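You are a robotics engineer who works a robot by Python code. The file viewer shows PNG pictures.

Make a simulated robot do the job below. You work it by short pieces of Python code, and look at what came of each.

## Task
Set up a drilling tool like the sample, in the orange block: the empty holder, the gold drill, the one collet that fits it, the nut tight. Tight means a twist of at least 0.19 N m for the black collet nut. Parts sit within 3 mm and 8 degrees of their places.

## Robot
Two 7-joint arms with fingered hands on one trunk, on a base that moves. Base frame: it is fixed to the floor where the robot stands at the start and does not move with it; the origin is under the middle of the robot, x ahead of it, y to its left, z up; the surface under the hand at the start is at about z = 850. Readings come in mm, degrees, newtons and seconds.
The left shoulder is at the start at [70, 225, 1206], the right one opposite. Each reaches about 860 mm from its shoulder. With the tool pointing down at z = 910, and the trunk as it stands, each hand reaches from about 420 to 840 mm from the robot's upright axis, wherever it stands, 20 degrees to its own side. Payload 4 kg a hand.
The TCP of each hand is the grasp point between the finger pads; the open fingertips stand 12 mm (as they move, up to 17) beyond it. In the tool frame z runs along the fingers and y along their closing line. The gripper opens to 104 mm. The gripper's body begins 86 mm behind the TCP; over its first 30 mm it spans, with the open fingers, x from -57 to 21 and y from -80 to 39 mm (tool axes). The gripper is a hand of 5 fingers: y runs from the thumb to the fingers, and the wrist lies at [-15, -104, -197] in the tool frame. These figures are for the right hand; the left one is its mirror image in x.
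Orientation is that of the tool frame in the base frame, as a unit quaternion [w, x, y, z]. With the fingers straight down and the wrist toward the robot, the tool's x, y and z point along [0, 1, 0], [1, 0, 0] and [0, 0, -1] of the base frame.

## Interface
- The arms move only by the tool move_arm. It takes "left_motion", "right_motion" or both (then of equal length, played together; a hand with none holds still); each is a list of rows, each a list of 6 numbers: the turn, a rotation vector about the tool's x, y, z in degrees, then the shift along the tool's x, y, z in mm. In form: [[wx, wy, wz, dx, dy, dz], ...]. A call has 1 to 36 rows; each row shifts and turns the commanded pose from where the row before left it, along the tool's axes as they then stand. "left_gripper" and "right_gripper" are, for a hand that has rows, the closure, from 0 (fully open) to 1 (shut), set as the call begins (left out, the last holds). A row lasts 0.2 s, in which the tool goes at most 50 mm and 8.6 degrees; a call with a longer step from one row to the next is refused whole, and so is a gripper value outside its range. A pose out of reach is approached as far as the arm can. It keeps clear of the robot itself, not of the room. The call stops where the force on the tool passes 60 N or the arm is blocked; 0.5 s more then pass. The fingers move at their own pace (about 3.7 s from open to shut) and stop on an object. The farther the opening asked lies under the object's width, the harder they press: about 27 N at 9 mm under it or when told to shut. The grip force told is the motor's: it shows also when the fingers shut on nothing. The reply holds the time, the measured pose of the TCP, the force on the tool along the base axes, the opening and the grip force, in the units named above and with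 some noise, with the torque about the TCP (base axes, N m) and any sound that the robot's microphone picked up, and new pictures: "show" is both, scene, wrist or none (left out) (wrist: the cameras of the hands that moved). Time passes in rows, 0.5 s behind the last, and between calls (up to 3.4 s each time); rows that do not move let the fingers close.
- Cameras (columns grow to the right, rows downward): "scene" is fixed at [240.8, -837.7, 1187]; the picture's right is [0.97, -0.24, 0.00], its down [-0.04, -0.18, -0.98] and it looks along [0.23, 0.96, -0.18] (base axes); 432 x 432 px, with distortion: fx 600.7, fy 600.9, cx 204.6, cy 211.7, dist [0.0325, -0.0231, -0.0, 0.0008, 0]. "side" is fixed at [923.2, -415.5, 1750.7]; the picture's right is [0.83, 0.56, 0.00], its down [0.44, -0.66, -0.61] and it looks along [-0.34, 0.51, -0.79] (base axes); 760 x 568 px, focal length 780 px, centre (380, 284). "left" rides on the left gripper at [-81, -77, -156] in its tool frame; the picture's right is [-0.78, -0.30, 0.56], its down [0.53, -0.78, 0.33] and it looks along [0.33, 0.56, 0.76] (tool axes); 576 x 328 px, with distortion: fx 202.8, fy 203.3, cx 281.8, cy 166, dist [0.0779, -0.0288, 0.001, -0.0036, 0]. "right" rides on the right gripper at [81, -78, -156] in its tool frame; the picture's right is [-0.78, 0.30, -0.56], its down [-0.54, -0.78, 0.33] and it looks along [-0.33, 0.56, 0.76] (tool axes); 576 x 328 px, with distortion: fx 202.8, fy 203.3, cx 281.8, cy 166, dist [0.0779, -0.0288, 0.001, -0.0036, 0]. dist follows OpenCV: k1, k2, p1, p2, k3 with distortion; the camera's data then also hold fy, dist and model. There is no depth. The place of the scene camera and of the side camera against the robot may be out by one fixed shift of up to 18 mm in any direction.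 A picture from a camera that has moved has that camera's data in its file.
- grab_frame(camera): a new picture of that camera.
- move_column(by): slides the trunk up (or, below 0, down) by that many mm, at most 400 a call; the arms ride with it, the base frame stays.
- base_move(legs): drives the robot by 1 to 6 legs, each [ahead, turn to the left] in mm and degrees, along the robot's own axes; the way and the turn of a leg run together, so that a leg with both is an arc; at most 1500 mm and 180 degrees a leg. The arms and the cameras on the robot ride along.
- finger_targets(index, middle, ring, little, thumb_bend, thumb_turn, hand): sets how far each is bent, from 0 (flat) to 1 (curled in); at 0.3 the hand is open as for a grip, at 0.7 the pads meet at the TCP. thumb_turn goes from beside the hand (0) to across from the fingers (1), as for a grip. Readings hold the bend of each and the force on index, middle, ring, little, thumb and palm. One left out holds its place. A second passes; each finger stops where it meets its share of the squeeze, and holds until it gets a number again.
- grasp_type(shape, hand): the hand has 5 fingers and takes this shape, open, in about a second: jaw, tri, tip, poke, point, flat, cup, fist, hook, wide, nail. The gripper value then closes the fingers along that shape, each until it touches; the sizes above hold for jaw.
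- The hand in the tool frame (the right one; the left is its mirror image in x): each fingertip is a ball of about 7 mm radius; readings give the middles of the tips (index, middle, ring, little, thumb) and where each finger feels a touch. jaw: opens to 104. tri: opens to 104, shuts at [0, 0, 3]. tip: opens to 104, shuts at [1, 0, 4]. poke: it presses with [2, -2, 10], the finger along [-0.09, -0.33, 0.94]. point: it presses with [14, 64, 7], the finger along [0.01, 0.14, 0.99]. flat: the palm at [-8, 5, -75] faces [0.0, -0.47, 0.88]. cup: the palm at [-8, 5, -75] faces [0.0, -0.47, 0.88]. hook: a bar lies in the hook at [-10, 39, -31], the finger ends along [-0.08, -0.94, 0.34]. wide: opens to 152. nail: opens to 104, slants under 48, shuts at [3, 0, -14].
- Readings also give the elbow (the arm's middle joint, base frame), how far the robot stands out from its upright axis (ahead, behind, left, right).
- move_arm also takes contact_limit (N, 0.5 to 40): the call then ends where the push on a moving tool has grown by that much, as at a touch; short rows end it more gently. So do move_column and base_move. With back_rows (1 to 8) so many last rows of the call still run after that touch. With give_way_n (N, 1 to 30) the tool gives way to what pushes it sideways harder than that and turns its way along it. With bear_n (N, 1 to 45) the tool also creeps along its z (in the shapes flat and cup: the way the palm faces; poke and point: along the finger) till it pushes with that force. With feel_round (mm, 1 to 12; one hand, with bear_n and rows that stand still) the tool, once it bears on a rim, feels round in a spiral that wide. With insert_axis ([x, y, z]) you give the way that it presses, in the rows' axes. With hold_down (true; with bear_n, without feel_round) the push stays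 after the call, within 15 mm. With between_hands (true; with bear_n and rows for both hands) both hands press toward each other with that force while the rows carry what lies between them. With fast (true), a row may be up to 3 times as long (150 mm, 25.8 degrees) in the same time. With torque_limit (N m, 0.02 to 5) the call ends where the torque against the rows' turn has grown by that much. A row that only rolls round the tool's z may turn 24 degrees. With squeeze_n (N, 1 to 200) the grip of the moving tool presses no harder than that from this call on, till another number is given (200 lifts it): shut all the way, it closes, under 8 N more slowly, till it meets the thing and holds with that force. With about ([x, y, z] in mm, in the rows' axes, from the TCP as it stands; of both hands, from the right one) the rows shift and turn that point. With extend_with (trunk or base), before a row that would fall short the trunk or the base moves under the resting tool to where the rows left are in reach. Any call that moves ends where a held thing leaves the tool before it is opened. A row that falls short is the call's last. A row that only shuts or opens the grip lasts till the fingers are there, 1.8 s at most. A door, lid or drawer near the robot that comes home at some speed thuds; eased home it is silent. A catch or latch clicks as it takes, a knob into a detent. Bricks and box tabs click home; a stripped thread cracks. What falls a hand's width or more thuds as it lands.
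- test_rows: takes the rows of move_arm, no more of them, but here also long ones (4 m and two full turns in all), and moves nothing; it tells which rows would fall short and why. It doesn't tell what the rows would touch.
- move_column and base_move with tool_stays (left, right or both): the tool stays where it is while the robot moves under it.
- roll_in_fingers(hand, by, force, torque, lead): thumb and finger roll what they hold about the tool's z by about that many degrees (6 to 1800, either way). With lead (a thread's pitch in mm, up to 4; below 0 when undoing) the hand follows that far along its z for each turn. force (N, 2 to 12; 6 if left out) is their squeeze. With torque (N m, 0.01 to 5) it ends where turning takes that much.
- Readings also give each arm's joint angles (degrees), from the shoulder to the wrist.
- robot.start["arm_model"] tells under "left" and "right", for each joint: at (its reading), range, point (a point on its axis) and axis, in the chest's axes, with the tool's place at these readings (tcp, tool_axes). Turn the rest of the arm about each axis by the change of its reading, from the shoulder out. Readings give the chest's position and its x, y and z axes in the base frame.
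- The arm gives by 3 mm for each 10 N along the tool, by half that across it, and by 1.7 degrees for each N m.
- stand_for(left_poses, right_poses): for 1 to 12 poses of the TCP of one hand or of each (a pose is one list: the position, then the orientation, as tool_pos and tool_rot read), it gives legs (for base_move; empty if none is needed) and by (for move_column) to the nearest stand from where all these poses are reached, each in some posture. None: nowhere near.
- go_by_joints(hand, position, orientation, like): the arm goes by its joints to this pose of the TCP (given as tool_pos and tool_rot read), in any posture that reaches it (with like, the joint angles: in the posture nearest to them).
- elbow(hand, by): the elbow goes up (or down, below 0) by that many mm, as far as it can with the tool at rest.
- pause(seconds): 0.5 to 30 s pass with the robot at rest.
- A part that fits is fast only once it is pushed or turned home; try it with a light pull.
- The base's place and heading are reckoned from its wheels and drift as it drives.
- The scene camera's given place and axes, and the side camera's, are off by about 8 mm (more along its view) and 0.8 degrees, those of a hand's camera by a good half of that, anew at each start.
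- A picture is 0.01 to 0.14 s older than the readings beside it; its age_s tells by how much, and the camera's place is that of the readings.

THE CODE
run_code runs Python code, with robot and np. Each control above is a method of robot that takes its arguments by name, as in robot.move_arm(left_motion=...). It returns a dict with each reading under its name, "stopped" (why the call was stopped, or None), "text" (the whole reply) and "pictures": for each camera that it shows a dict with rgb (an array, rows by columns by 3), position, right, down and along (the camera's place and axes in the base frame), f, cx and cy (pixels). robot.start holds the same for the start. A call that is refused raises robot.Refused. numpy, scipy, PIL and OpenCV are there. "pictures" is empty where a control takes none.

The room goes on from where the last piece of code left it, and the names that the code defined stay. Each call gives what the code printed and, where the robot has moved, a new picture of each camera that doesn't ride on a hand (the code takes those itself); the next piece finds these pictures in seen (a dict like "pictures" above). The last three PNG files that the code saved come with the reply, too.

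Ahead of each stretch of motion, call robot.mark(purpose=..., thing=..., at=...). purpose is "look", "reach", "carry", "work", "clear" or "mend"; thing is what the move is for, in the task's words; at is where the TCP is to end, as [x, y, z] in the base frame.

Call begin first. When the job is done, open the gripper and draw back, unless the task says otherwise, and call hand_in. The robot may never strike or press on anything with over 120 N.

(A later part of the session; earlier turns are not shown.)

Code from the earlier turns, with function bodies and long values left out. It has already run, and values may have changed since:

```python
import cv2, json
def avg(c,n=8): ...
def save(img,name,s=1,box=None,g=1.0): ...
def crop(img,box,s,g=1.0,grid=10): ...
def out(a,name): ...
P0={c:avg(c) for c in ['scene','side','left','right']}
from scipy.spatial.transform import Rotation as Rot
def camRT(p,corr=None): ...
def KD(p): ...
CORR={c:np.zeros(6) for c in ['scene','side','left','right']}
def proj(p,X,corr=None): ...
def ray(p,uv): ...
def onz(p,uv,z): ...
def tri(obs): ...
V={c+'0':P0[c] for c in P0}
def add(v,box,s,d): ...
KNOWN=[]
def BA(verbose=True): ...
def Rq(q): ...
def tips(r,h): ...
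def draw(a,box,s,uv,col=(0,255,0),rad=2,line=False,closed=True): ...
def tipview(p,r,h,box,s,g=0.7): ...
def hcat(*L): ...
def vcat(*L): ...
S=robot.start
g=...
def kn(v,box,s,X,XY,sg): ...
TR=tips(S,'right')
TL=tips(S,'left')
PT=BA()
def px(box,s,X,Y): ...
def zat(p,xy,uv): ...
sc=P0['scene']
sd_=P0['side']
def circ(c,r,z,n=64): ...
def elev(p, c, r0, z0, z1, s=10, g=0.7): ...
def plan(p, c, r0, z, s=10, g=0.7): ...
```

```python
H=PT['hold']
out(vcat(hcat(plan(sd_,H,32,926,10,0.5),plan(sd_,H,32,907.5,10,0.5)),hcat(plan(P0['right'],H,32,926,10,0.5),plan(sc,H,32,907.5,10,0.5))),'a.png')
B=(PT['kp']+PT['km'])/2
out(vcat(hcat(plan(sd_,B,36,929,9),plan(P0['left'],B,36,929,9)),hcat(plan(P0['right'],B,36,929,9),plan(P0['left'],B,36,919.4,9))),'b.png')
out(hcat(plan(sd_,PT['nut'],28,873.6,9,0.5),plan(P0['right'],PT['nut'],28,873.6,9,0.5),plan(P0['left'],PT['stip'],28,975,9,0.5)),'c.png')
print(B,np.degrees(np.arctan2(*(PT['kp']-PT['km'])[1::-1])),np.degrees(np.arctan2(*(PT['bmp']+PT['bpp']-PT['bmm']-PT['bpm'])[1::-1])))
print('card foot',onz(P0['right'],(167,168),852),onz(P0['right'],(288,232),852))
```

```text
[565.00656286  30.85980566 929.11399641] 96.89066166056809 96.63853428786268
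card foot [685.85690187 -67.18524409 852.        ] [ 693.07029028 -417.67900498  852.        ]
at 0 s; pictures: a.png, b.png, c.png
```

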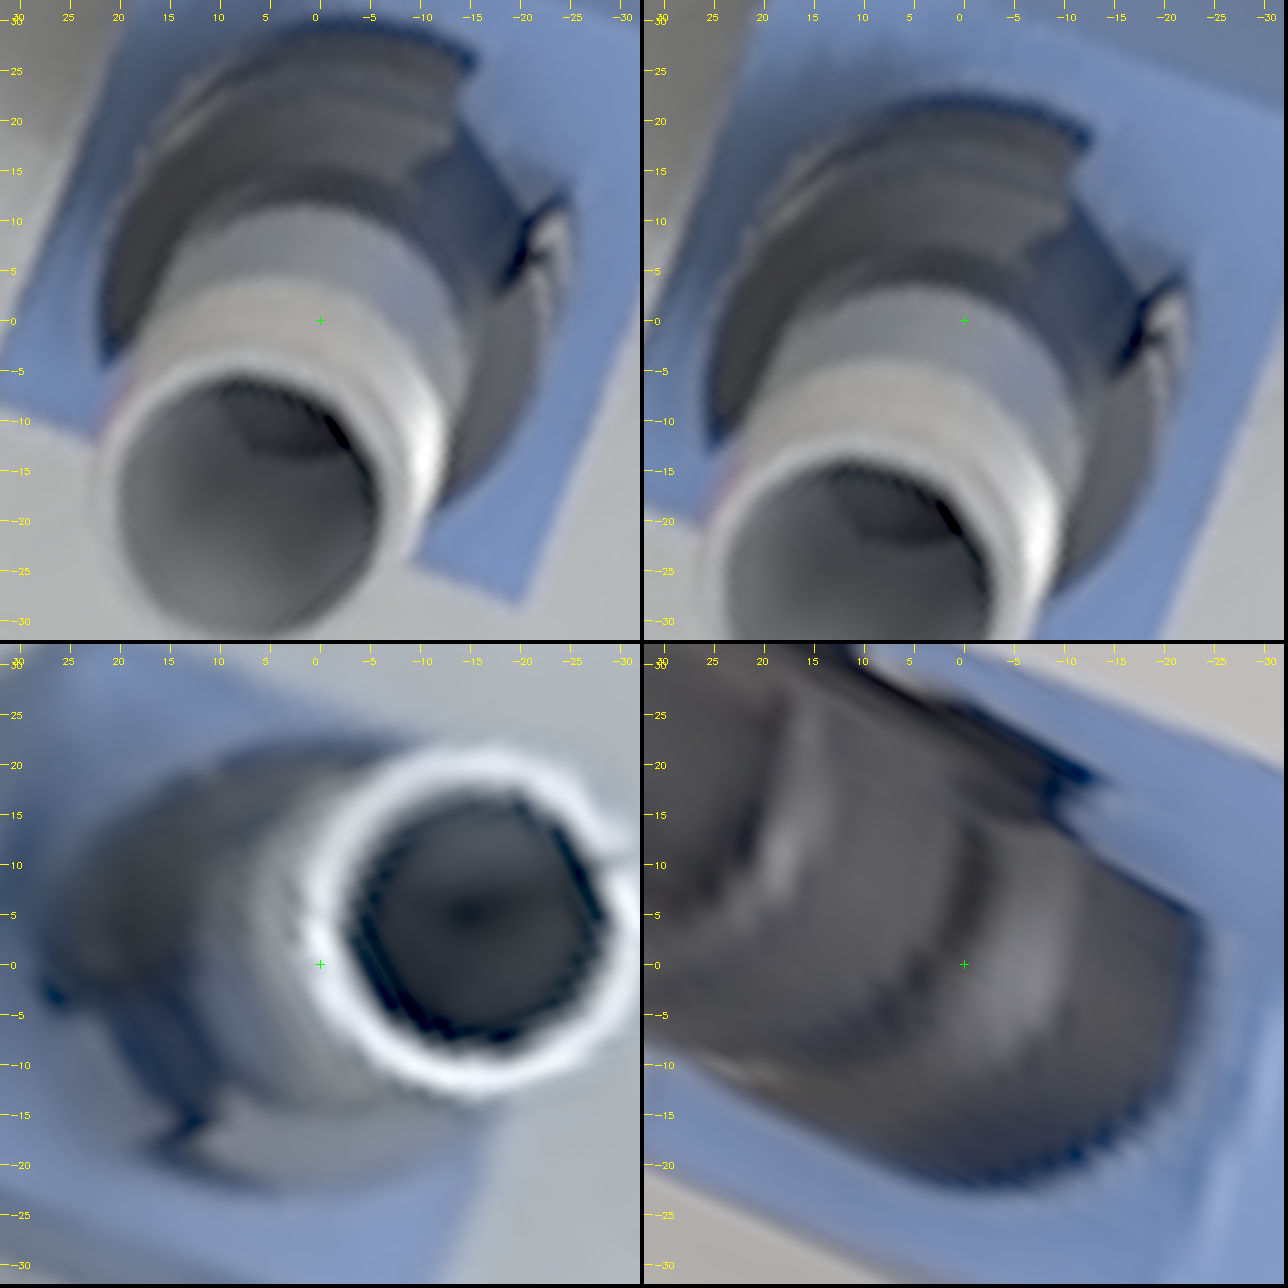

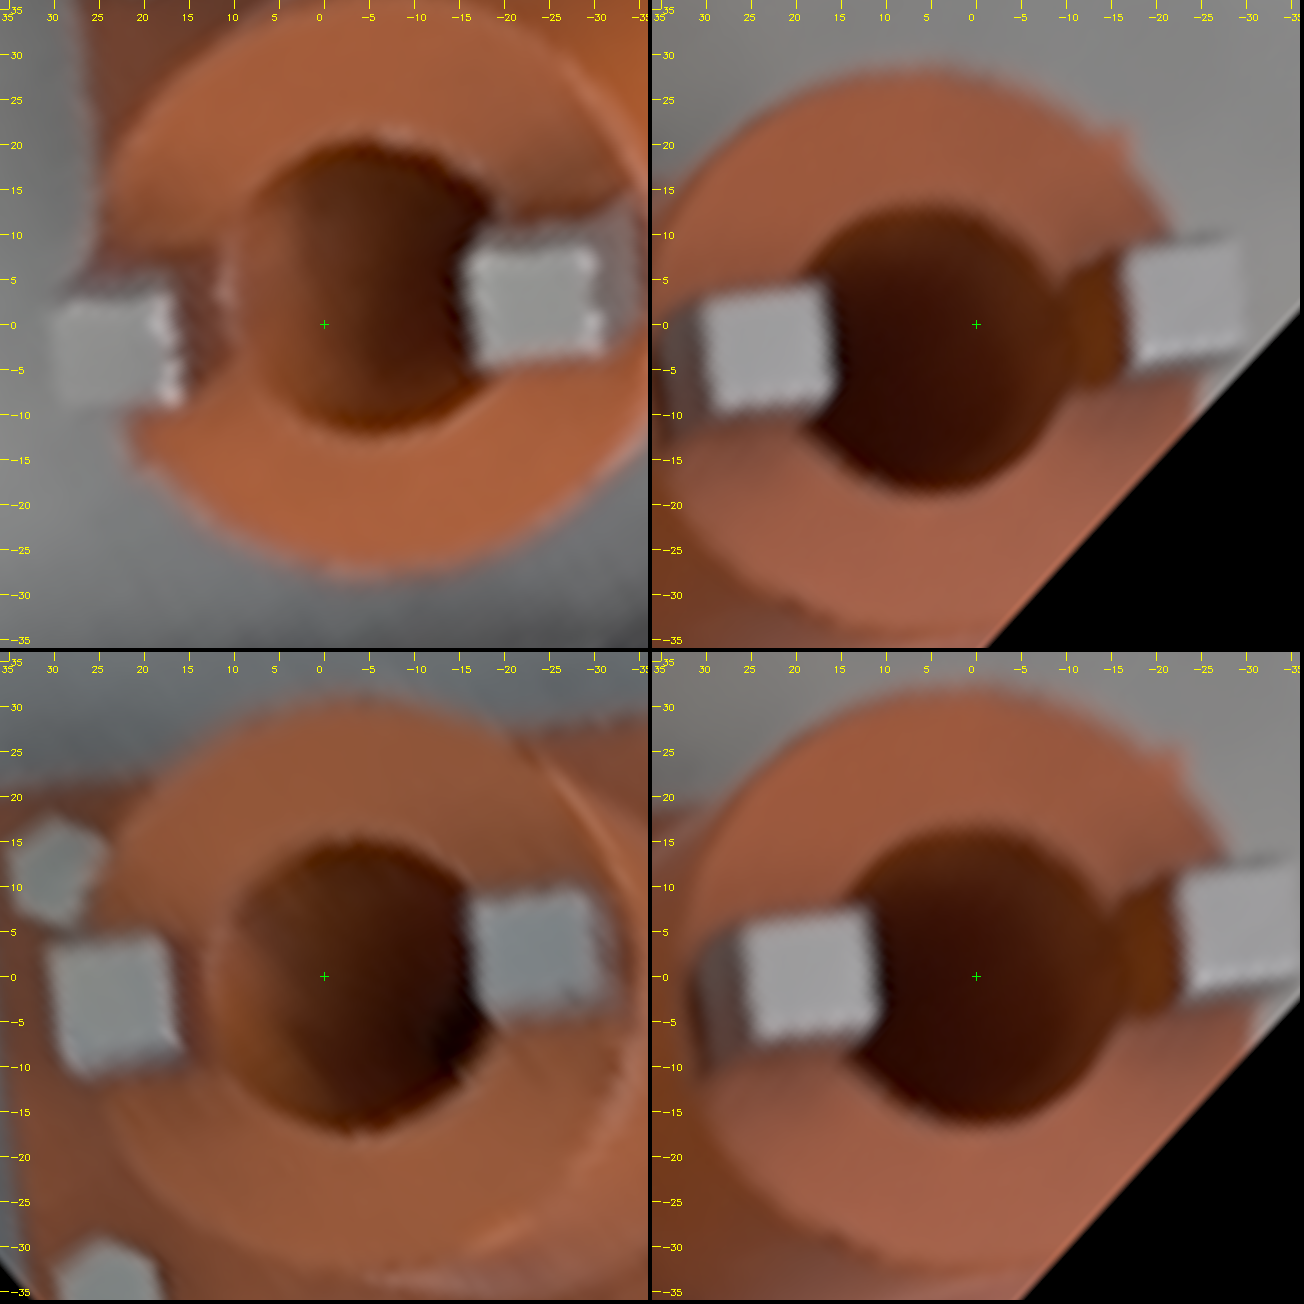

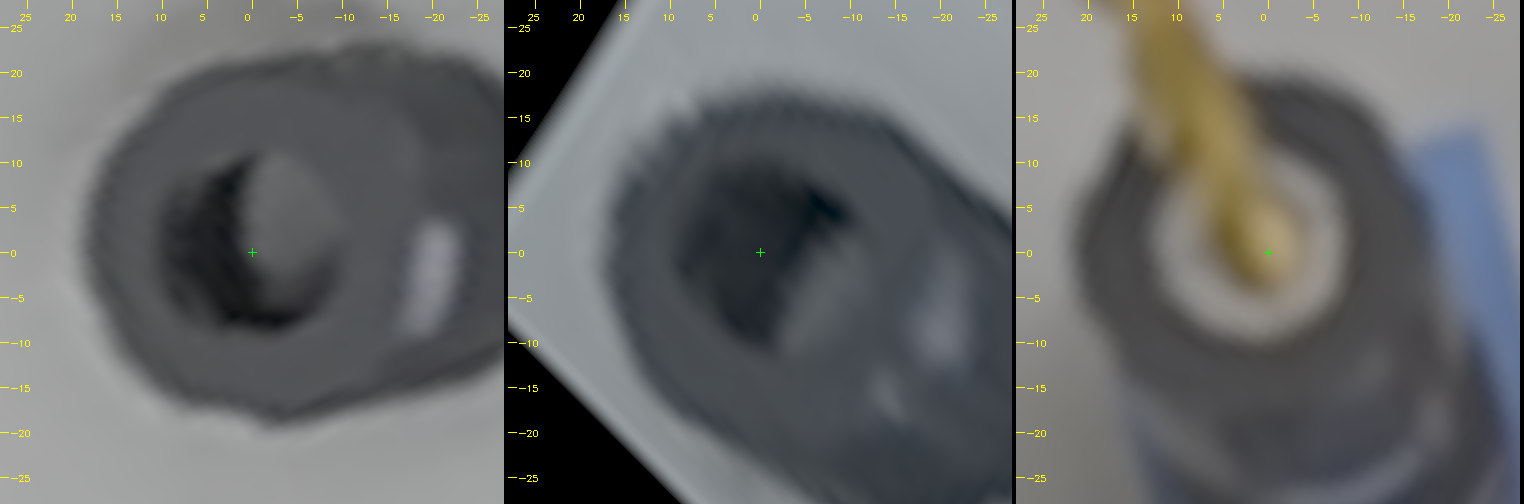

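```python
from scipy.spatial.transform import Slerp
from scipy.interpolate import CubicSpline
LAST=dict(robot.start)
def Ryaw(psi):
    c,s=np.cos(np.radians(psi)),np.sin(np.radians(psi))
    return np.array([[-s,c,0],[c,s,0],[0,0,-1.]]).T
def quat(R):
    q=Rot.from_matrix(R).as_quat(); return [q[3],q[0],q[1],q[2]]
def pose(h,r=None):
    r=r or LAST
    return np.array(r[h+'_tool_pos'],float),Rq(r[h+'_tool_rot'])
def yawof(R): return np.degrees(np.arctan2(R[1,1],R[0,1]))
def rows_from(p,R,seq):
    rows=[]
    for p2,R2 in seq:
        w=np.degrees(Rot.from_matrix(R.T@R2).as_rotvec()); d=R.T@(np.array(p2)-p)
        rows.append([float(v) for v in np.r_[w,d]]); p,R=np.array(p2,float),R2
    return rows
def test(h,wps):
    p,R=pose(h); rows=rows_from(p,R,[(w[:3],Ryaw(w[3])) for w in wps])
    return robot.test_rows(**{h+'_motion':rows})
for y0 in [27,40,55]:
    t=test('right',[(550,-268,1030,y0),(550,-268,948,y0),(550,-268,1040,y0),(565,31,1040,y0-27),(565,31,960,y0-27)])
    print(y0,t['text'])
print(t.keys())
for y in [-20,0,20,40]:
    print('R collet',y,test('right',[(565,31,1040,15),(455,100,1000,y),(455,100,885,y)])['text'])
for y in [-60,-40,-20,0,20]:
    print('L drill',y,test('left',[(448,151,1000,y),(448,151,935,y),(448,151,1080,y),(565,31,1080,y)])['text'])
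```

```text
27 every row is in reach
right fingertips at the last pose, as now bent (base frame): [[623.0, 37.0, 956.0], [624.0, 20.0, 955.0], [624.0, 3.0, 959.0], [622.0, -12.0, 978.0], [506.0, 31.0, 957.0]]
40 right hand would fall short: row 1, 2, 3 (row 1: joint 7 at its end (1 is at the shoulder); short by 31.0 mm and 7.0 degrees; another posture of the arm reaches the last pose; with extend_with the robot looks for a place from which the rows are in reach)
right fingertips at the last pose, as now bent (base frame): [[620.0, 50.0, 956.0], [625.0, 33.0, 955.0], [629.0, 17.0, 959.0], [630.0, 2.0, 978.0], [508.0, 17.0, 957.0]]
55 right hand would fall short: row 1, 2, 3, 4 (row 1: joint 7 at its end (1 is at the shoulder); short by 67.0 mm and 21.0 degrees; another posture of the arm reaches the last pose; with extend_with the robot looks for a place from which the rows are in reach)
right fingertips at the last pose, as now bent (base frame): [[613.0, 63.0, 956.0], [622.0, 49.0, 955.0], [630.0, 34.0, 959.0], [635.0, 19.0, 978.0], [513.0, 3.0, 957.0]]
dict_keys(['stopped', 'text', 'right hand would fall short', 'right fingertips at the last pose, as now bent (base frame)', 'pictures'])
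R collet -20 every row is in reach
right fingertips at the last pose, as now bent (base frame): [[512.0, 85.0, 881.0], [507.0, 69.0, 880.0], [501.0, 53.0, 884.0], [494.0, 40.0, 903.0], [400.0, 120.0, 883.0]]
R collet 0 every row is in reach
right fingertips at the last pose, as now bent (base frame): [[513.0, 106.0, 881.0], [514.0, 89.0, 880.0], [514.0, 72.0, 884.0], [512.0, 57.0, 903.0], [396.0, 100.0, 883.0]]
R collet 20 every row is in reach
right fingertips at the last pose, as now bent (base frame): [[507.0, 125.0, 881.0], [514.0, 109.0, 880.0], [520.0, 93.0, 884.0], [523.0, 79.0, 903.0], [400.0, 80.0, 883.0]]
R collet 40 every row is in reach
right fingertips at the last pose, as now bent (base frame): [[496.0, 142.0, 882.0], [507.0, 129.0, 880.0], [518.0, 116.0, 884.0], [526.0, 103.0, 903.0], [410.0, 62.0, 883.0]]
L drill -60 every row is in reach
left fingertips at the last pose, as now bent (base frame): [[587.0, -23.0, 1077.0], [603.0, -16.0, 1076.0], [618.0, -8.0, 1080.0], [629.0, 2.0, 1099.0], [534.0, 81.0, 1078.0]]
L drill -40 every row is in reach
left fingertips at the last pose, as now bent (base frame): [[604.0, -12.0, 1077.0], [616.0, 0.0, 1076.0], [628.0, 13.0, 1080.0], [635.0, 26.0, 1099.0], [519.0, 68.0, 1078.0]]
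L drill -20 every row is in reach
left fingertips at the last pose, as now bent (base frame): [[616.0, 4.0, 1077.0], [623.0, 20.0, 1076.0], [630.0, 36.0, 1080.0], [632.0, 51.0, 1099.0], [508.0, 50.0, 1078.0]]
L drill 0 every row is in reach
left fingertips at the last pose, as now bent (base frame): [[622.0, 24.0, 1077.0], [623.0, 41.0, 1076.0], [624.0, 58.0, 1080.0], [621.0, 73.0, 1099.0], [505.0, 30.0, 1078.0]]
L drill 20 every row is in reach
left fingertips at the last pose, as now bent (base frame): [[620.0, 44.0, 1077.0], [615.0, 60.0, 1076.0], [611.0, 77.0, 1080.0], [603.0, 90.0, 1099.0], [508.0, 10.0, 1078.0]]
at 0 s; pictures: scene, side
```

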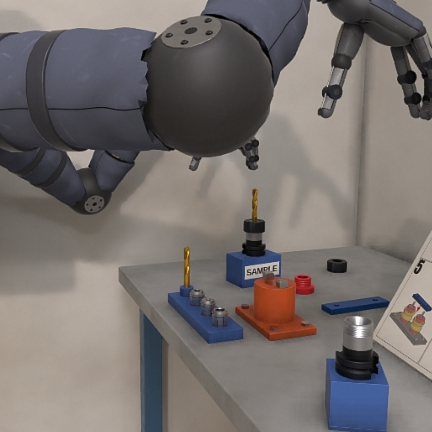

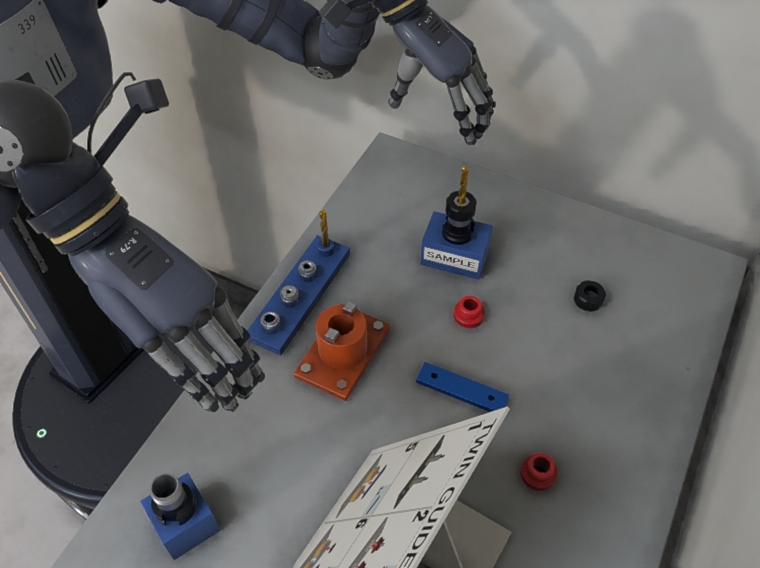

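```python
LOG=[]
def show(r,h):
    global LAST
    LAST.update({k:v for k,v in r.items() if k!='pictures'}); LOG.append({k:v for k,v in r.items() if k!='pictures'})
    p,R=pose(h,r)
    print('t',r.get('t'),'stop',r['stopped'],'|',h,p,'yaw %.1f'%yawof(R),'zax',R[:,2].round(3),'F',r[h+'_ft_force'],'T',r[h+'_torque'],'w',r[h+'_grip_width'],'gf',r[h+'_gripper_force'])
    print('   ff',r[h+'_finger forces'],'tips',r[h+'_fingertips'],'\n   q',r[h+'_joint angles'],'elbow',r[h+'_elbow'],'chest',r.get('chest position'))
    for k in r:
        if k not in S and k not in('pictures',): print('   +',k,':',r[k])
    return r
def path(h,wps,vmax=40,acc=12,wmax=7.5,blend=40,start=None,vend=0):
    # wps: (x,y,z,yaw) or (pos,R); corners rounded, speed eased in and out
    p,R=start or pose(h)
    Ps=[p]+[np.array(w[:3],float) if len(w)==4 else np.array(w[0],float) for w in wps]
    Rs=[R]+[Ryaw(w[3]) if len(w)==4 else w[1] for w in wps]
    L=[max(np.linalg.norm(Ps[i+1]-Ps[i]),np.degrees(Rot.from_matrix(Rs[i].T@Rs[i+1]).magnitude())*vmax/wmax,1e-3) for i in range(len(wps))]
    Sx=np.r_[0,np.cumsum(L)]; sl=Slerp(Sx,Rot.from_matrix(Rs))
    lin=lambda s:np.array([np.interp(s,Sx,[q[k] for q in Ps]) for k in range(3)])
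    def at(s):
        for i in range(1,len(Sx)-1):
            b=min(blend,L[i-1]/2,L[i]/2)
            if abs(s-Sx[i])<b:
                u=(s-Sx[i]+b)/(2*b); return (1-u)**2*lin(Sx[i]-b)+2*u*(1-u)*Ps[i]+u*u*lin(Sx[i]+b)
        return lin(s)
    n=1
    while True:
        k=np.arange(n); v=np.minimum(vmax,np.minimum((k+0.7)*acc,vend+(n-k-0.3)*acc))
        if v.sum()>=Sx[-1]: break
        n+=1
    ss=np.minimum(np.cumsum(v)*Sx[-1]/v.sum(),Sx[-1])
    return rows_from(p,R,[(at(s),sl(s).as_matrix()) for s in ss])
def go(h,wps,grip=None,vmax=40,acc=12,blend=40,start=None,still=0,**kw):
    rows=path(h,wps,vmax,acc,blend=blend,start=start)+[[0]*6]*still
    a={h+'_motion':rows}
    if grip is not None: a[h+'_gripper']=grip
    return show(robot.move_arm(**a,**kw),h)
def snap(c,n=10):
    p=avg(c,n); p['cam']=c; return p
HC=(PT['hbA']+PT['hbB']+PT['hbC']+PT['hbD'])/4; print(HC)
robot.mark(purpose='reach',thing='the empty holder',at=[550,-266,948])
r=show(robot.grasp_type(shape='tri',hand='right'),'right')
r=go('right',[(549.5,-266,1005,22)],grip=0.4)
print(r['text'])
Q={c:snap(c) for c in ['right','scene','side']}
out(tipview(Q['right'],r,'right',(170,110,390,328),5),'a.png')
out(hcat(tipview(Q['scene'],r,'right',(300,230,420,390),6),tipview(Q['side'],r,'right',(100,400,220,560),6)),'b.png')
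```

```text
[ 550.01920434 -267.50906583  906.755946  ]
t 0.9 stop None | right [ 592.  -198.2 1190.4] yaw 0.1 zax [ 0.  0. -1.] F [-0.3, 0.1, 0.0] T [-0.02, 0.01, -0.01] w 102.2 gf 0.1
   ff [0.0, 0.1, 0.0, 0.0, 0.0, 0.1] tips [[9.0, 58.2, 3.7], [-8.5, 58.6, 3.5], [-24.2, -8.3, -49.6], [-36.7, -7.7, -54.8], [0.0, -59.2, 1.7]] 
   q [87.4, 38.4, -52.7, 96.7, -119.3, 102.1, -134.9] elbow [339.5, -420.0, 1207.6] chest [-0.1, 0.0, 1205.6]
t 3.0 stop None | right [ 548.9 -266.6 1004.5] yaw 21.9 zax [-0.004  0.001 -1.   ] F [0.8, 0.4, 0.1] T [0.01, -0.02, 0.0] w 62.0 gf 0.0
   ff [0.1, 0.0, 0.0, 0.0, 0.0, 0.0] tips [[9.2, 38.0, 3.8], [-8.5, 38.8, 3.8], [-24.5, -6.8, -54.6], [-36.2, -7.8, -61.8], [-0.2, -39.1, 3.8]] 
   q [59.3, 61.8, -52.2, 110.1, -112.9, 69.5, -158.6] elbow [223.3, -508.8, 1131.9] chest [-0.0, 0.0, 1205.6]
   + right joints allow a turn about the tool's z of : [340.0, -10.0]
t: 3.0
left_tool_pos: [547.1, 274.5, 1080.6]
left_tool_rot: [0.0, 0.707, 0.708, 0.0]
left_ft_force: [0.4, -0.5, -0.5]
left_torque: [0.0, -0.01, -0.01]
left_grip_width: 103.8
left_gripper_force: 0.2
left_shape: jaw
left_bend: [0.3, 0.3, 0.3, 0.3, 0.3, 0.97]
left_finger forces: [0.1, 0.1, 0.0, 0.0, 0.1, 0.0]
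left_fingertips: [[-6.2, 57.7, 2.5], [11.3, 58.6, 3.8], [27.3, 60.3, -0.1], [43.1, 57.1, -19.5], [0.0, -59.5, 2.7]]
left_joint angles: [46.6, 29.3, -9.7, 113.7, 33.8, -115.0, 21.5]
left_elbow: [290.5, 380.8, 1021.3]
right_tool_pos: [548.9, -266.6, 1004.5]
right_tool_rot: [-0.002, 0.56, 0.829, -0.001]
right_ft_force: [0.8, 0.4, 0.1]
right_torque: [0.01, -0.02, 0.0]
right_grip_width: 62.0
right_gripper_force: 0.0
right_shape: tri
right_bend: [0.46, 0.46, 0.95, 0.96, 0.46, 1.0]
right_finger forces: [0.1, 0.0, 0.0, 0.0, 0.0, 0.0]
right_fingertips: [[9.2, 38.0, 3.8], [-8.5, 38.8, 3.8], [-24.5, -6.8, -54.6], [-36.2, -7.8, -61.8], [-0.2, -39.1, 3.8]]
right_joint angles: [59.3, 61.8, -52.2, 110.1, -112.9, 69.5, -158.6]
right_elbow: [223.3, -508.8, 1131.9]
right joints allow a turn about the tool's z of: [340.0, -10.0]
trunk travel left (down, up): [-701.0, 239.0]
robot x, y, heading: [2.0, -2.0, 0.2]
stands out: [622.0, 270.0, 457.0, 586.0]
chest position: [-0.0, 0.0, 1205.6]
chest axes: [[1.0, 0.0, -0.0003], [0.0, 1.0, 0.0], [0.0003, 0.0, 1.0]]
at 3 s; pictures: scene, side, a.png, b.png
```

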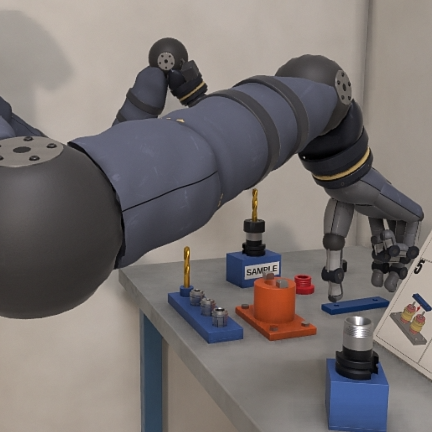

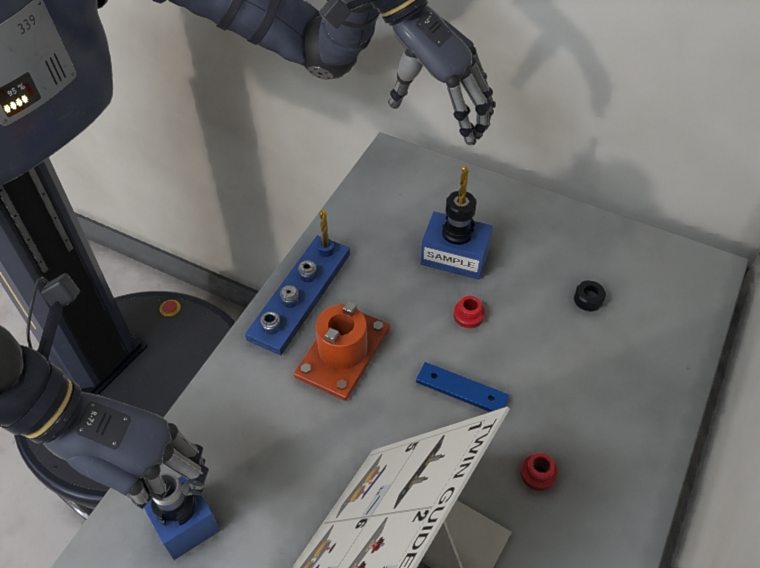

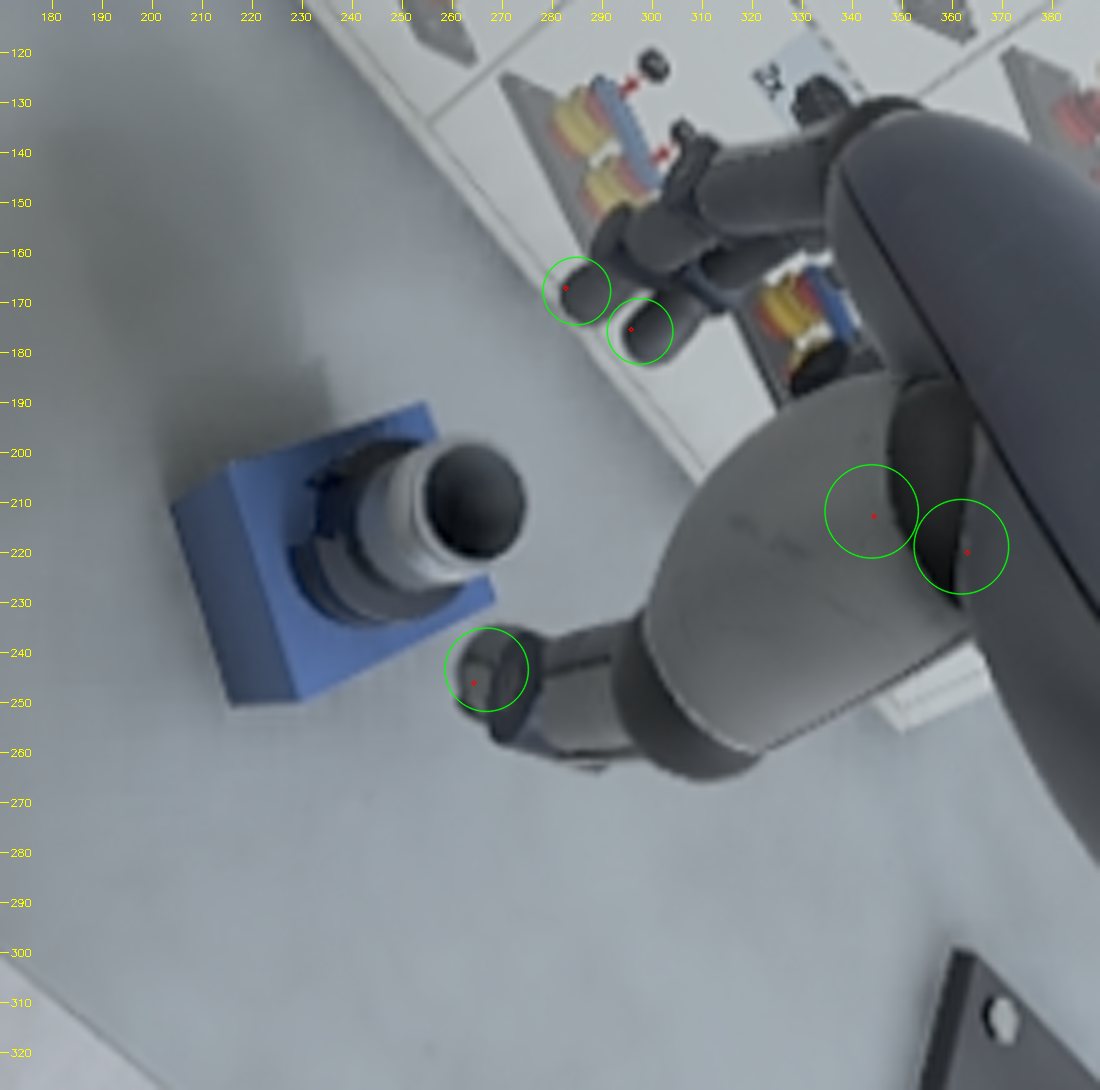

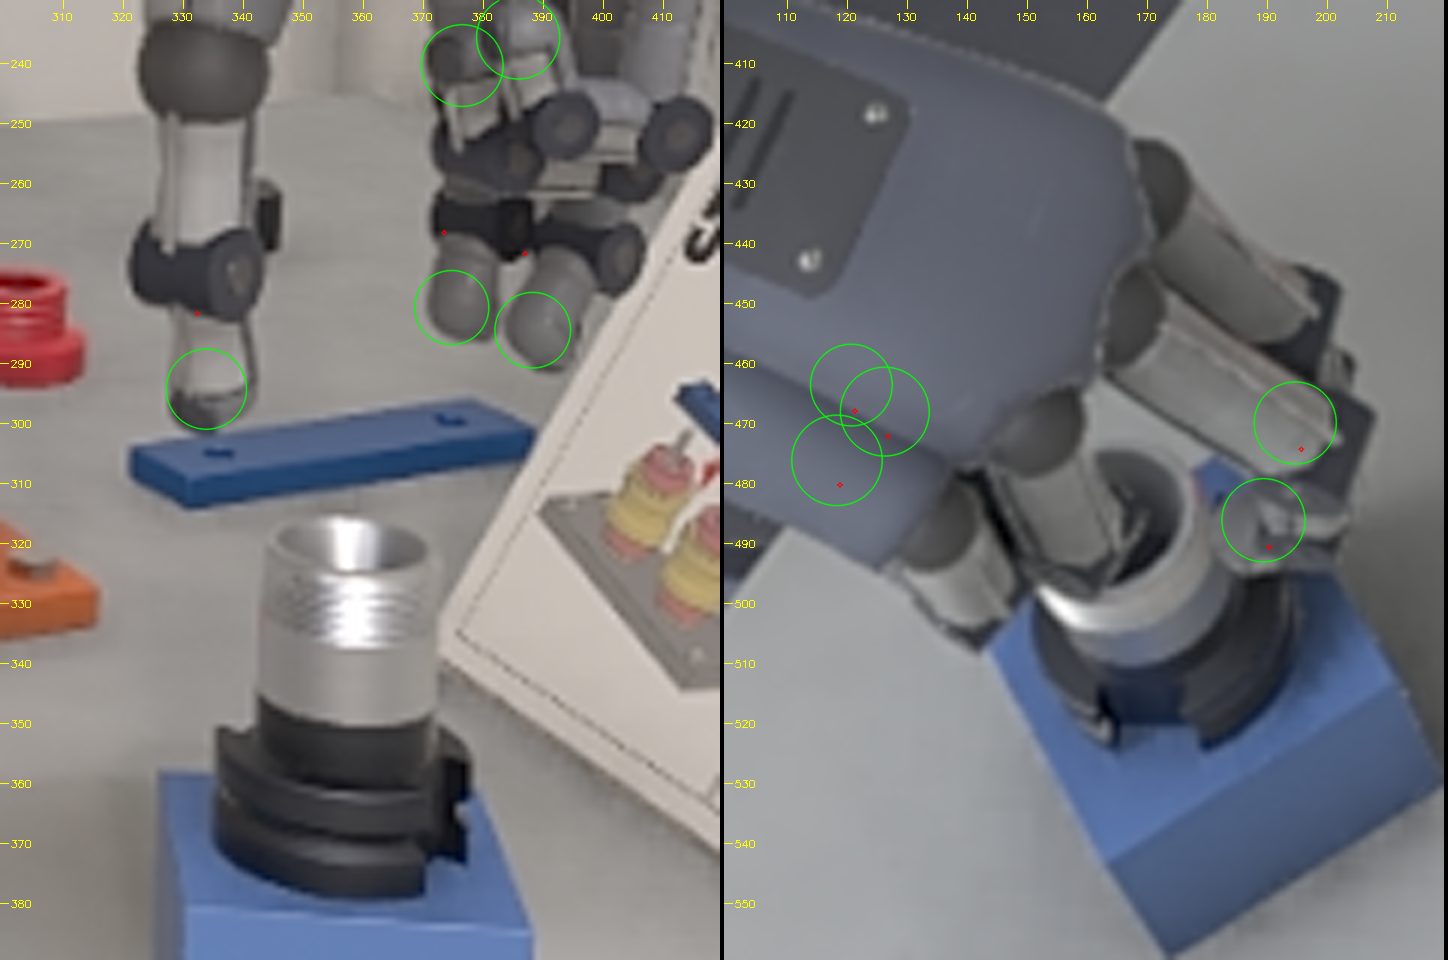

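```python
V['right1']=Q['right'];V['scene1']=Q['scene']
add('right1',(170,110),5,dict(hbD=(425,401),hbA=(231,465),hbB=(301,702),hbC=(496,600),hold=(475,500)))
T=tips(r,'right')
for i,xy in zip([0,1,4],[(457,308),(537,330),(209,388)]): kn('scene1',(300,230),6,T[i],xy,0.8)
for i,xy in zip([0,1],[(588,293),(652,333)]): kn('right1',(170,110),5,T[i],xy,1.)
PT=BA()
print([(v,(proj(V[v],X)-uv).round(1).tolist()) for v,X,uv,sg in KNOWN])
H=PT['hold']
a=crop(Q['right']['rgb'],(0,0,576,328),2,0.8,50)
draw(a,(0,0),2,proj(Q['right'],np.array([PT[k] for k in PT if (PT[k]-Q['right']['position'])@Q['right']['along']>100])))
out(a,'a.png')
out(hcat(plan(Q['right'],H,32,926,10,0.5),plan(Q['right'],H,32,907.5,10,0.5)),'b.png')
R=pose('right')[1];print(R.T@(Q['right']['position']-pose('right')[0]), R.T@camRT(Q['right'])[0])
```

```text
cost 52.737268637134555 shift [-1.95012807  2.75385274  4.66327326]
scene [ 0.45  0.25 -0.51 -5.28 -6.89  1.39]
side [-0.54  0.07  0.01  1.41 -4.76 -2.85]
left [ 0.31 -0.05  0.49 -2.76  1.   15.05]
right [ 0.18 -0.56 -0.33 -1.56 -0.31 -7.23]
bh [564.6  31.4 919.3] [0.6 0.7 0.9] []
bmm [544.3 -23.7 867.1] [0.7 0.7 0.8] []
bmp [532.3  79.7 867.1] [0.7 0.8 0.8] []
bpm [597.9 -17.1 867.1] [0.7 0.7 0.8] []
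bpp [585.9  86.2 867.2] [0.7 0.8 0.8] []
c1 [454.7 100.7 891.9] [0.7 0.8 0.9] []
c2 [460.9  50.4 891.9] [0.7 0.9 0.9] []
c3 [466.9   0.8 892. ] [0.6 0.7 0.9] []
card [ 830.8  -62.6 1116.6] [0.7 0.7 1. ] []
dtip [447.2 151.3 954.9] [0.7 0.8 0.9] []
h1 [689.4  64.3 861.3] [0.8 0.8 0.9] []
h2 [768.3  77.  861.4] [0.9 0.8 0.9] []
hbA [ 532.8 -228.9  906.8] [0.6 0.6 0.7] [('right1', [-0.9, 0.4])]
hbB [ 511.4 -284.   906.9] [0.6 0.6 0.7] []
hbC [ 566.9 -305.1  906.6] [0.6 0.6 0.7] []
hbD [ 588.  -249.8  906.6] [0.6 0.6 0.7] []
hold [ 549.4 -266.9  965. ] [0.5 0.6 0.6] []
km [567.6   8.1 928.9] [0.6 0.7 0.7] []
kp [562.   54.5 929. ] [0.6 0.7 0.7] []
nut [804.1 297.9 873.1] [1.1 1.3 1.3] [('left0', [-0.7, -0.5])]
red1 [676.6 179.2 879.2] [0.8 0.9 1. ] []
red2 [865.6  21.4 879.1] [0.9 0.9 1. ] []
rmm [443.1 -28.9 867.5] [0.7 0.8 0.9] []
rmp [418.4 171.1 867.2] [0.8 0.9 0.9] []
rpm [497.9 -20.9 867.3] [0.7 0.9 0.9] [('scene0', [0.9, 0.0]), ('side0', [-0.6, 0.5]), ('right0', [-1.3, -0.3])]
rpp [473.3 178.  867.3] [0.8 0.9 0.9] []
stip [ 604.7  258.2 1037.6] [0.7 0.9 0.9] []
[('scene0', [0.7, -0.9]), ('scene0', [0.3, 0.3]), ('scene0', [0.3, 0.1]), ('scene0', [-0.5, -0.5]), ('side0', [1.1, 0.5]), ('side0', [0.3, 0.4]), ('side0', [-1.3, 0.3]), ('side0', [-0.7, -0.2]), ('side0', [-0.8, -0.1]), ('left0', [-0.3, 0.6]), ('left0', [-0.4, 0.4]), ('left0', [-0.2, 1.0]), ('left0', [-1.0, -0.1]), ('right0', [2.5, 1.2]), ('right0', [1.7, 0.5]), ('right0', [1.7, 1.0]), ('right0', [0.8, -0.7]), ('scene1', [-0.5, -0.2]), ('scene1', [-0.3, -0.1]), ('scene1', [-0.0, 0.2]), ('right1', [-1.1, -0.1]), ('right1', [-1.3, -0.1])]
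[  81.33650632  -77.85460001 -155.61987019] [[-0.77565688 -0.53299845 -0.33803707]
 [ 0.29311357 -0.7785258   0.55496128]
 [-0.55896408  0.33137628  0.76009797]]
at 3 s; pictures: a.png, b.png
```

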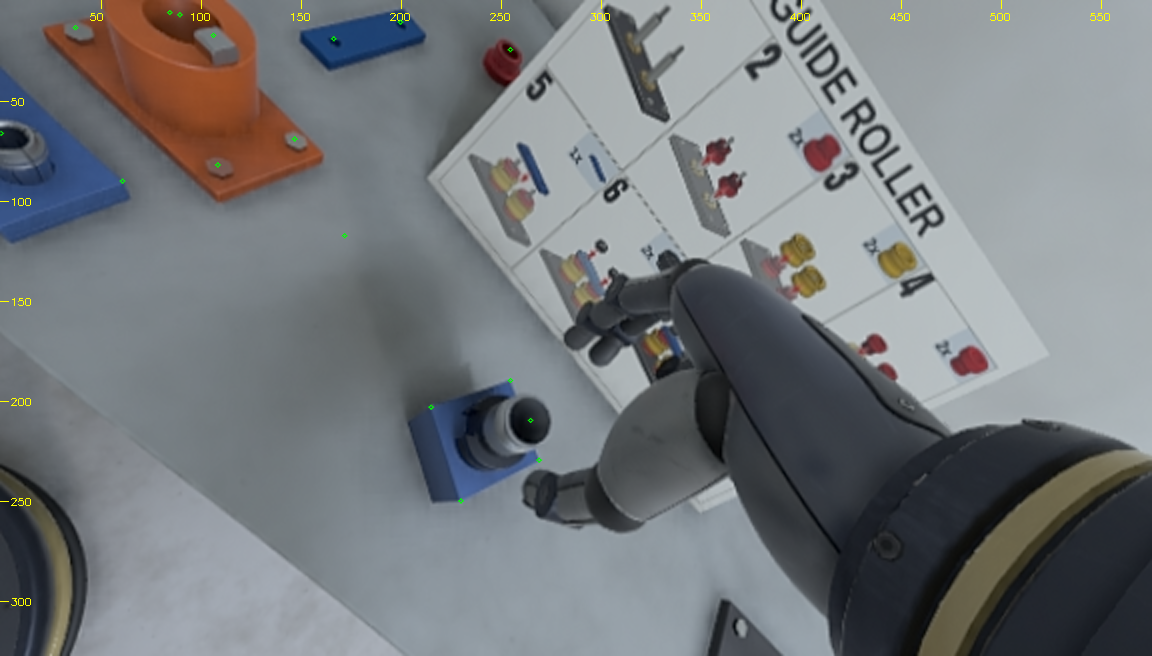

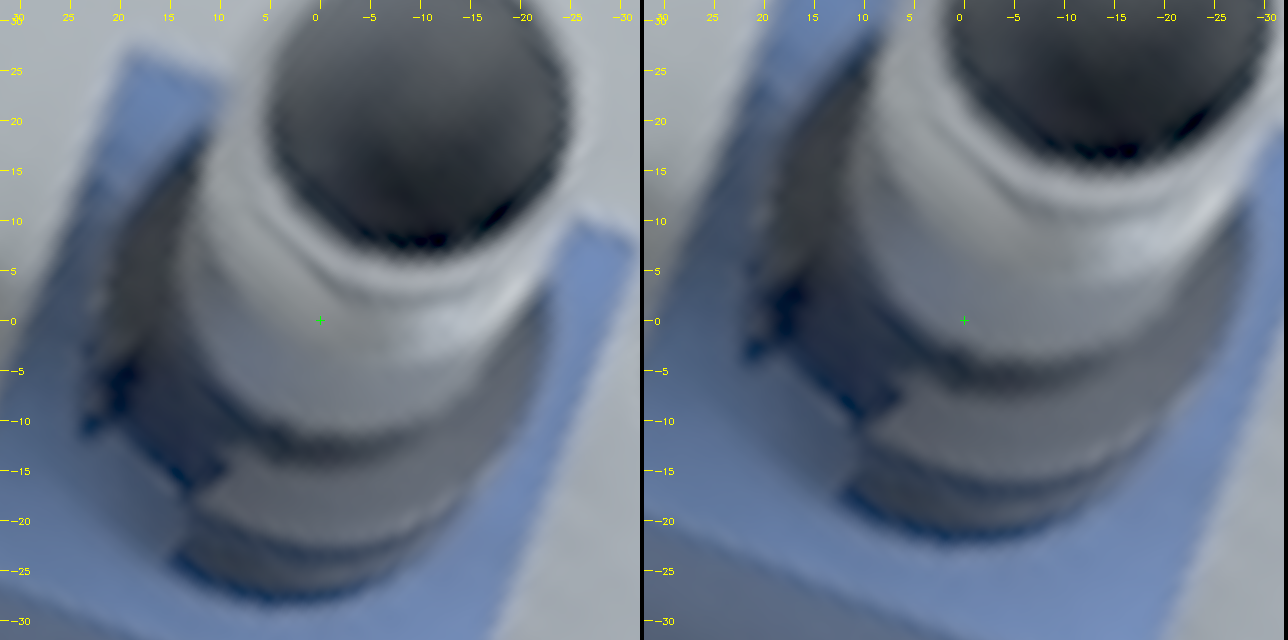

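```python
g=robot.grab_frame(camera='left')['pictures']['left']; print(g['position'],g['along'],g['right'],P0['left']['position'],P0['left']['along'],P0['left']['right'])
r1=dict(LAST)
r=go('right',[(549.6,-267.1,949,22)],grip=0.56,vmax=20,acc=8)
r=show(robot.move_arm(right_motion=[[0]*6]*2,right_gripper=1.0,squeeze_n=25),'right')
Q={c:snap(c) for c in ['right','scene']}
out(hcat(tipview(Q['right'],r,'right',(210,140,350,280),5),tipview(Q['scene'],r,'right',(300,270,420,390),6)),'a.png')
g=robot.grab_frame(camera='left')['pictures']['left']; print(g['position'],g['along'],g['right'])
R=pose('right')[1];print(R.T@(Q['right']['position']-pose('right')[0]), R.T@camRT(Q['right'])[0])
```

```text
[ 467.7  191.7 1235.1] [ 0.5559  0.3345 -0.761 ] [-0.2958 -0.776  -0.5571] [ 467.4  191.7 1235.3] [ 0.5561  0.3345 -0.7608] [-0.2955 -0.776  -0.5572]
t 4.5 stop None | right [ 549.4 -266.6  949.4] yaw 22.0 zax [-0.001 -0.002 -1.   ] F [0.3, 0.4, 1.0] T [-0.04, 0.0, -0.02] w 46.5 gf 0.0
   ff [0.0, 0.0, 0.0, 0.0, 0.1, 0.0] tips [[8.4, 29.8, 4.4], [-8.9, 30.3, 2.9], [-24.5, -6.8, -54.6], [-37.3, -7.2, -60.5], [-0.3, -31.0, 2.3]] 
   q [53.2, 61.8, -54.7, 109.1, -118.0, 62.2, -158.4] elbow [214.5, -509.8, 1111.6] chest [-0.1, -0.1, 1205.6]
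   + right joints allow a turn about the tool's z of : [340.0, -10.0]
t 6.6 stop None | right [ 549.2 -266.9  949.5] yaw 22.0 zax [-0.001 -0.002 -1.   ] F [-1.4, 0.3, -0.2] T [-0.03, 0.0, -0.02] w 22.6 gf 24.8
   ff [10.8, 9.6, 0.0, 0.0, 22.4, 0.1] tips [[8.6, 17.6, 3.6], [-10.6, 18.3, 3.2], [-25.8, -6.6, -61.6], [-35.8, -9.0, -66.8], [0.0, -19.5, 1.7]] 
   q [53.2, 61.8, -54.7, 109.2, -118.0, 62.1, -158.5] elbow [214.5, -509.8, 1111.6] chest [-0.2, -0.2, 1205.6]
   + left_mean force : [0.11, -0.04, 0.13]
   + right_mean force : [-0.34, -0.01, -0.07]
   + right_touch : [[6.8, 14.0, 2.5], [-7.0, 14.1, 3.5], None, None, [-0.2, -15.9, 1.5]]
   + right joints allow a turn about the tool's z of : [340.0, -10.0]
[ 467.5  191.5 1235.3] [ 0.5561  0.3346 -0.7608] [-0.2957 -0.7759 -0.5573]
[  82.60518784  -78.53541911 -155.8624422 ] [[-0.77504984 -0.53739585 -0.33242058]
 [ 0.29702295 -0.77415217  0.55898639]
 [-0.55774108  0.33450577  0.75962542]]
at 7 s; pictures: scene, side, a.png
```

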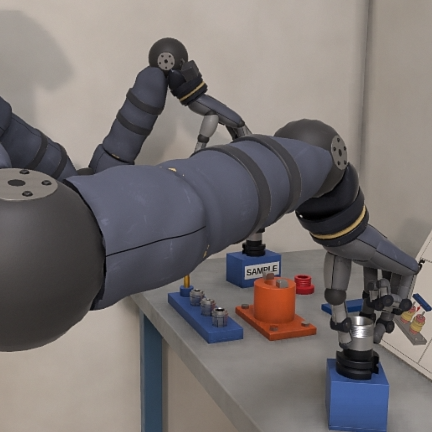

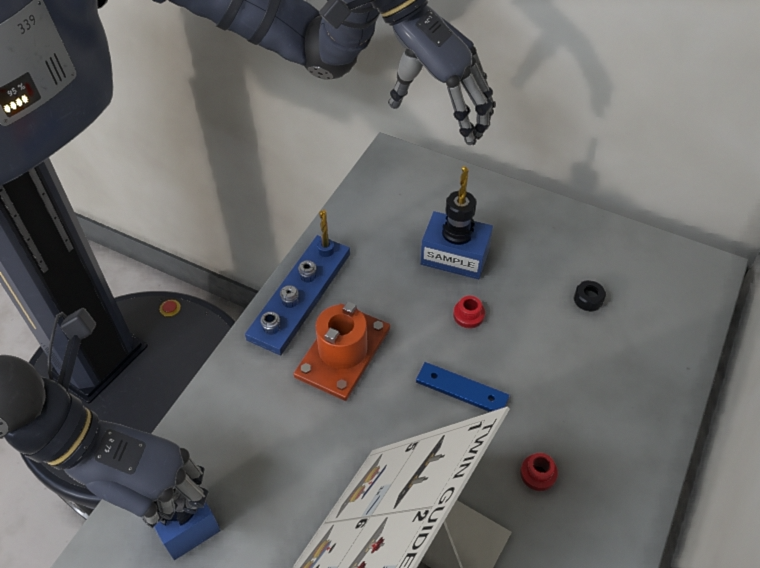

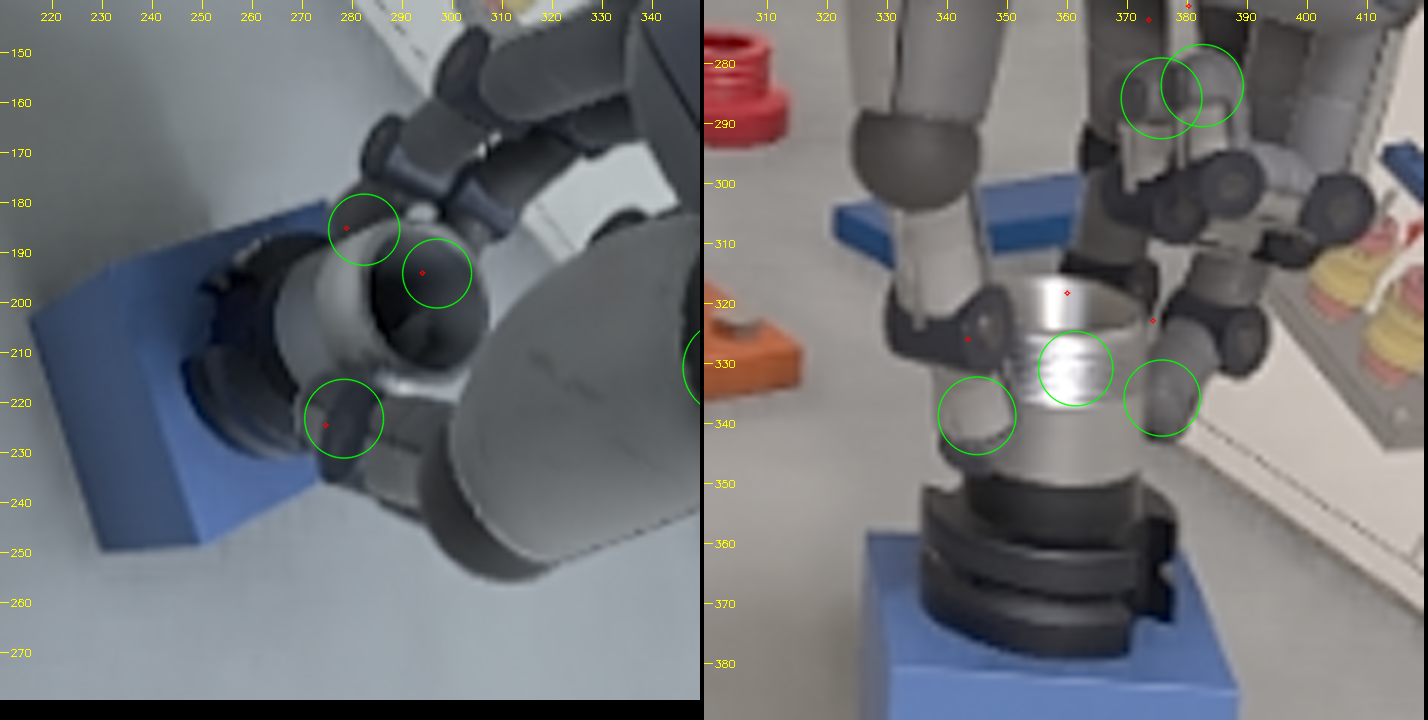

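```python
V['right2']=Q['right']; r2=dict(LAST); Qg=Q
robot.mark(purpose='carry',thing='the empty holder',at=[564.7,31.3,962])
r=go('right',[(549.4,-267,1050,22),(564.7,31.3,1042,-4.7)],vmax=35,acc=8,blend=35)
Q={c:snap(c) for c in ['right','scene','side','left']}
out(crop(Q['right']['rgb'],(150,130,350,300),6,0.7),'a.png')
out(hcat(crop(Q['scene']['rgb'],(220,190,330,345),6,0.7),crop(Q['side']['rgb'],(280,220,400,400),5,0.7)),'b.png')
out(crop(Q['right']['rgb'],(0,0,576,328),2,0.8,50),'c.png')
```

```text
t 9.0 stop stopped in row 11 (right hand): the held thing left the tool; the commanded pose is now the measured one | right [ 558.4  -98.5 1045.9] yaw 6.8 zax [ 0.008  0.001 -1.   ] F [0.2, 0.2, -0.7] T [-0.04, -0.01, 0.0] w 6.4 gf 0.0
   ff [0.1, 0.1, 0.1, 0.1, 0.1, 0.0] tips [[7.7, 9.8, 3.7], [-8.8, 8.3, 3.8], [-25.3, -7.5, -57.8], [-35.5, -9.3, -62.2], [1.2, -7.5, 1.1]] 
   q [71.1, 33.2, -59.9, 110.4, -132.2, 94.1, -123.8] elbow [341.5, -390.5, 1121.4] chest [0.0, 1.8, 1205.6]
   + right joints allow a turn about the tool's z of : [310.0, -40.0]
   + heard : thud
   + stopped in row 11 (right hand) : the held thing left the tool; the commanded pose is now the measured one
at 10 s; pictures: scene, side, a.png, b.png, c.png
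```

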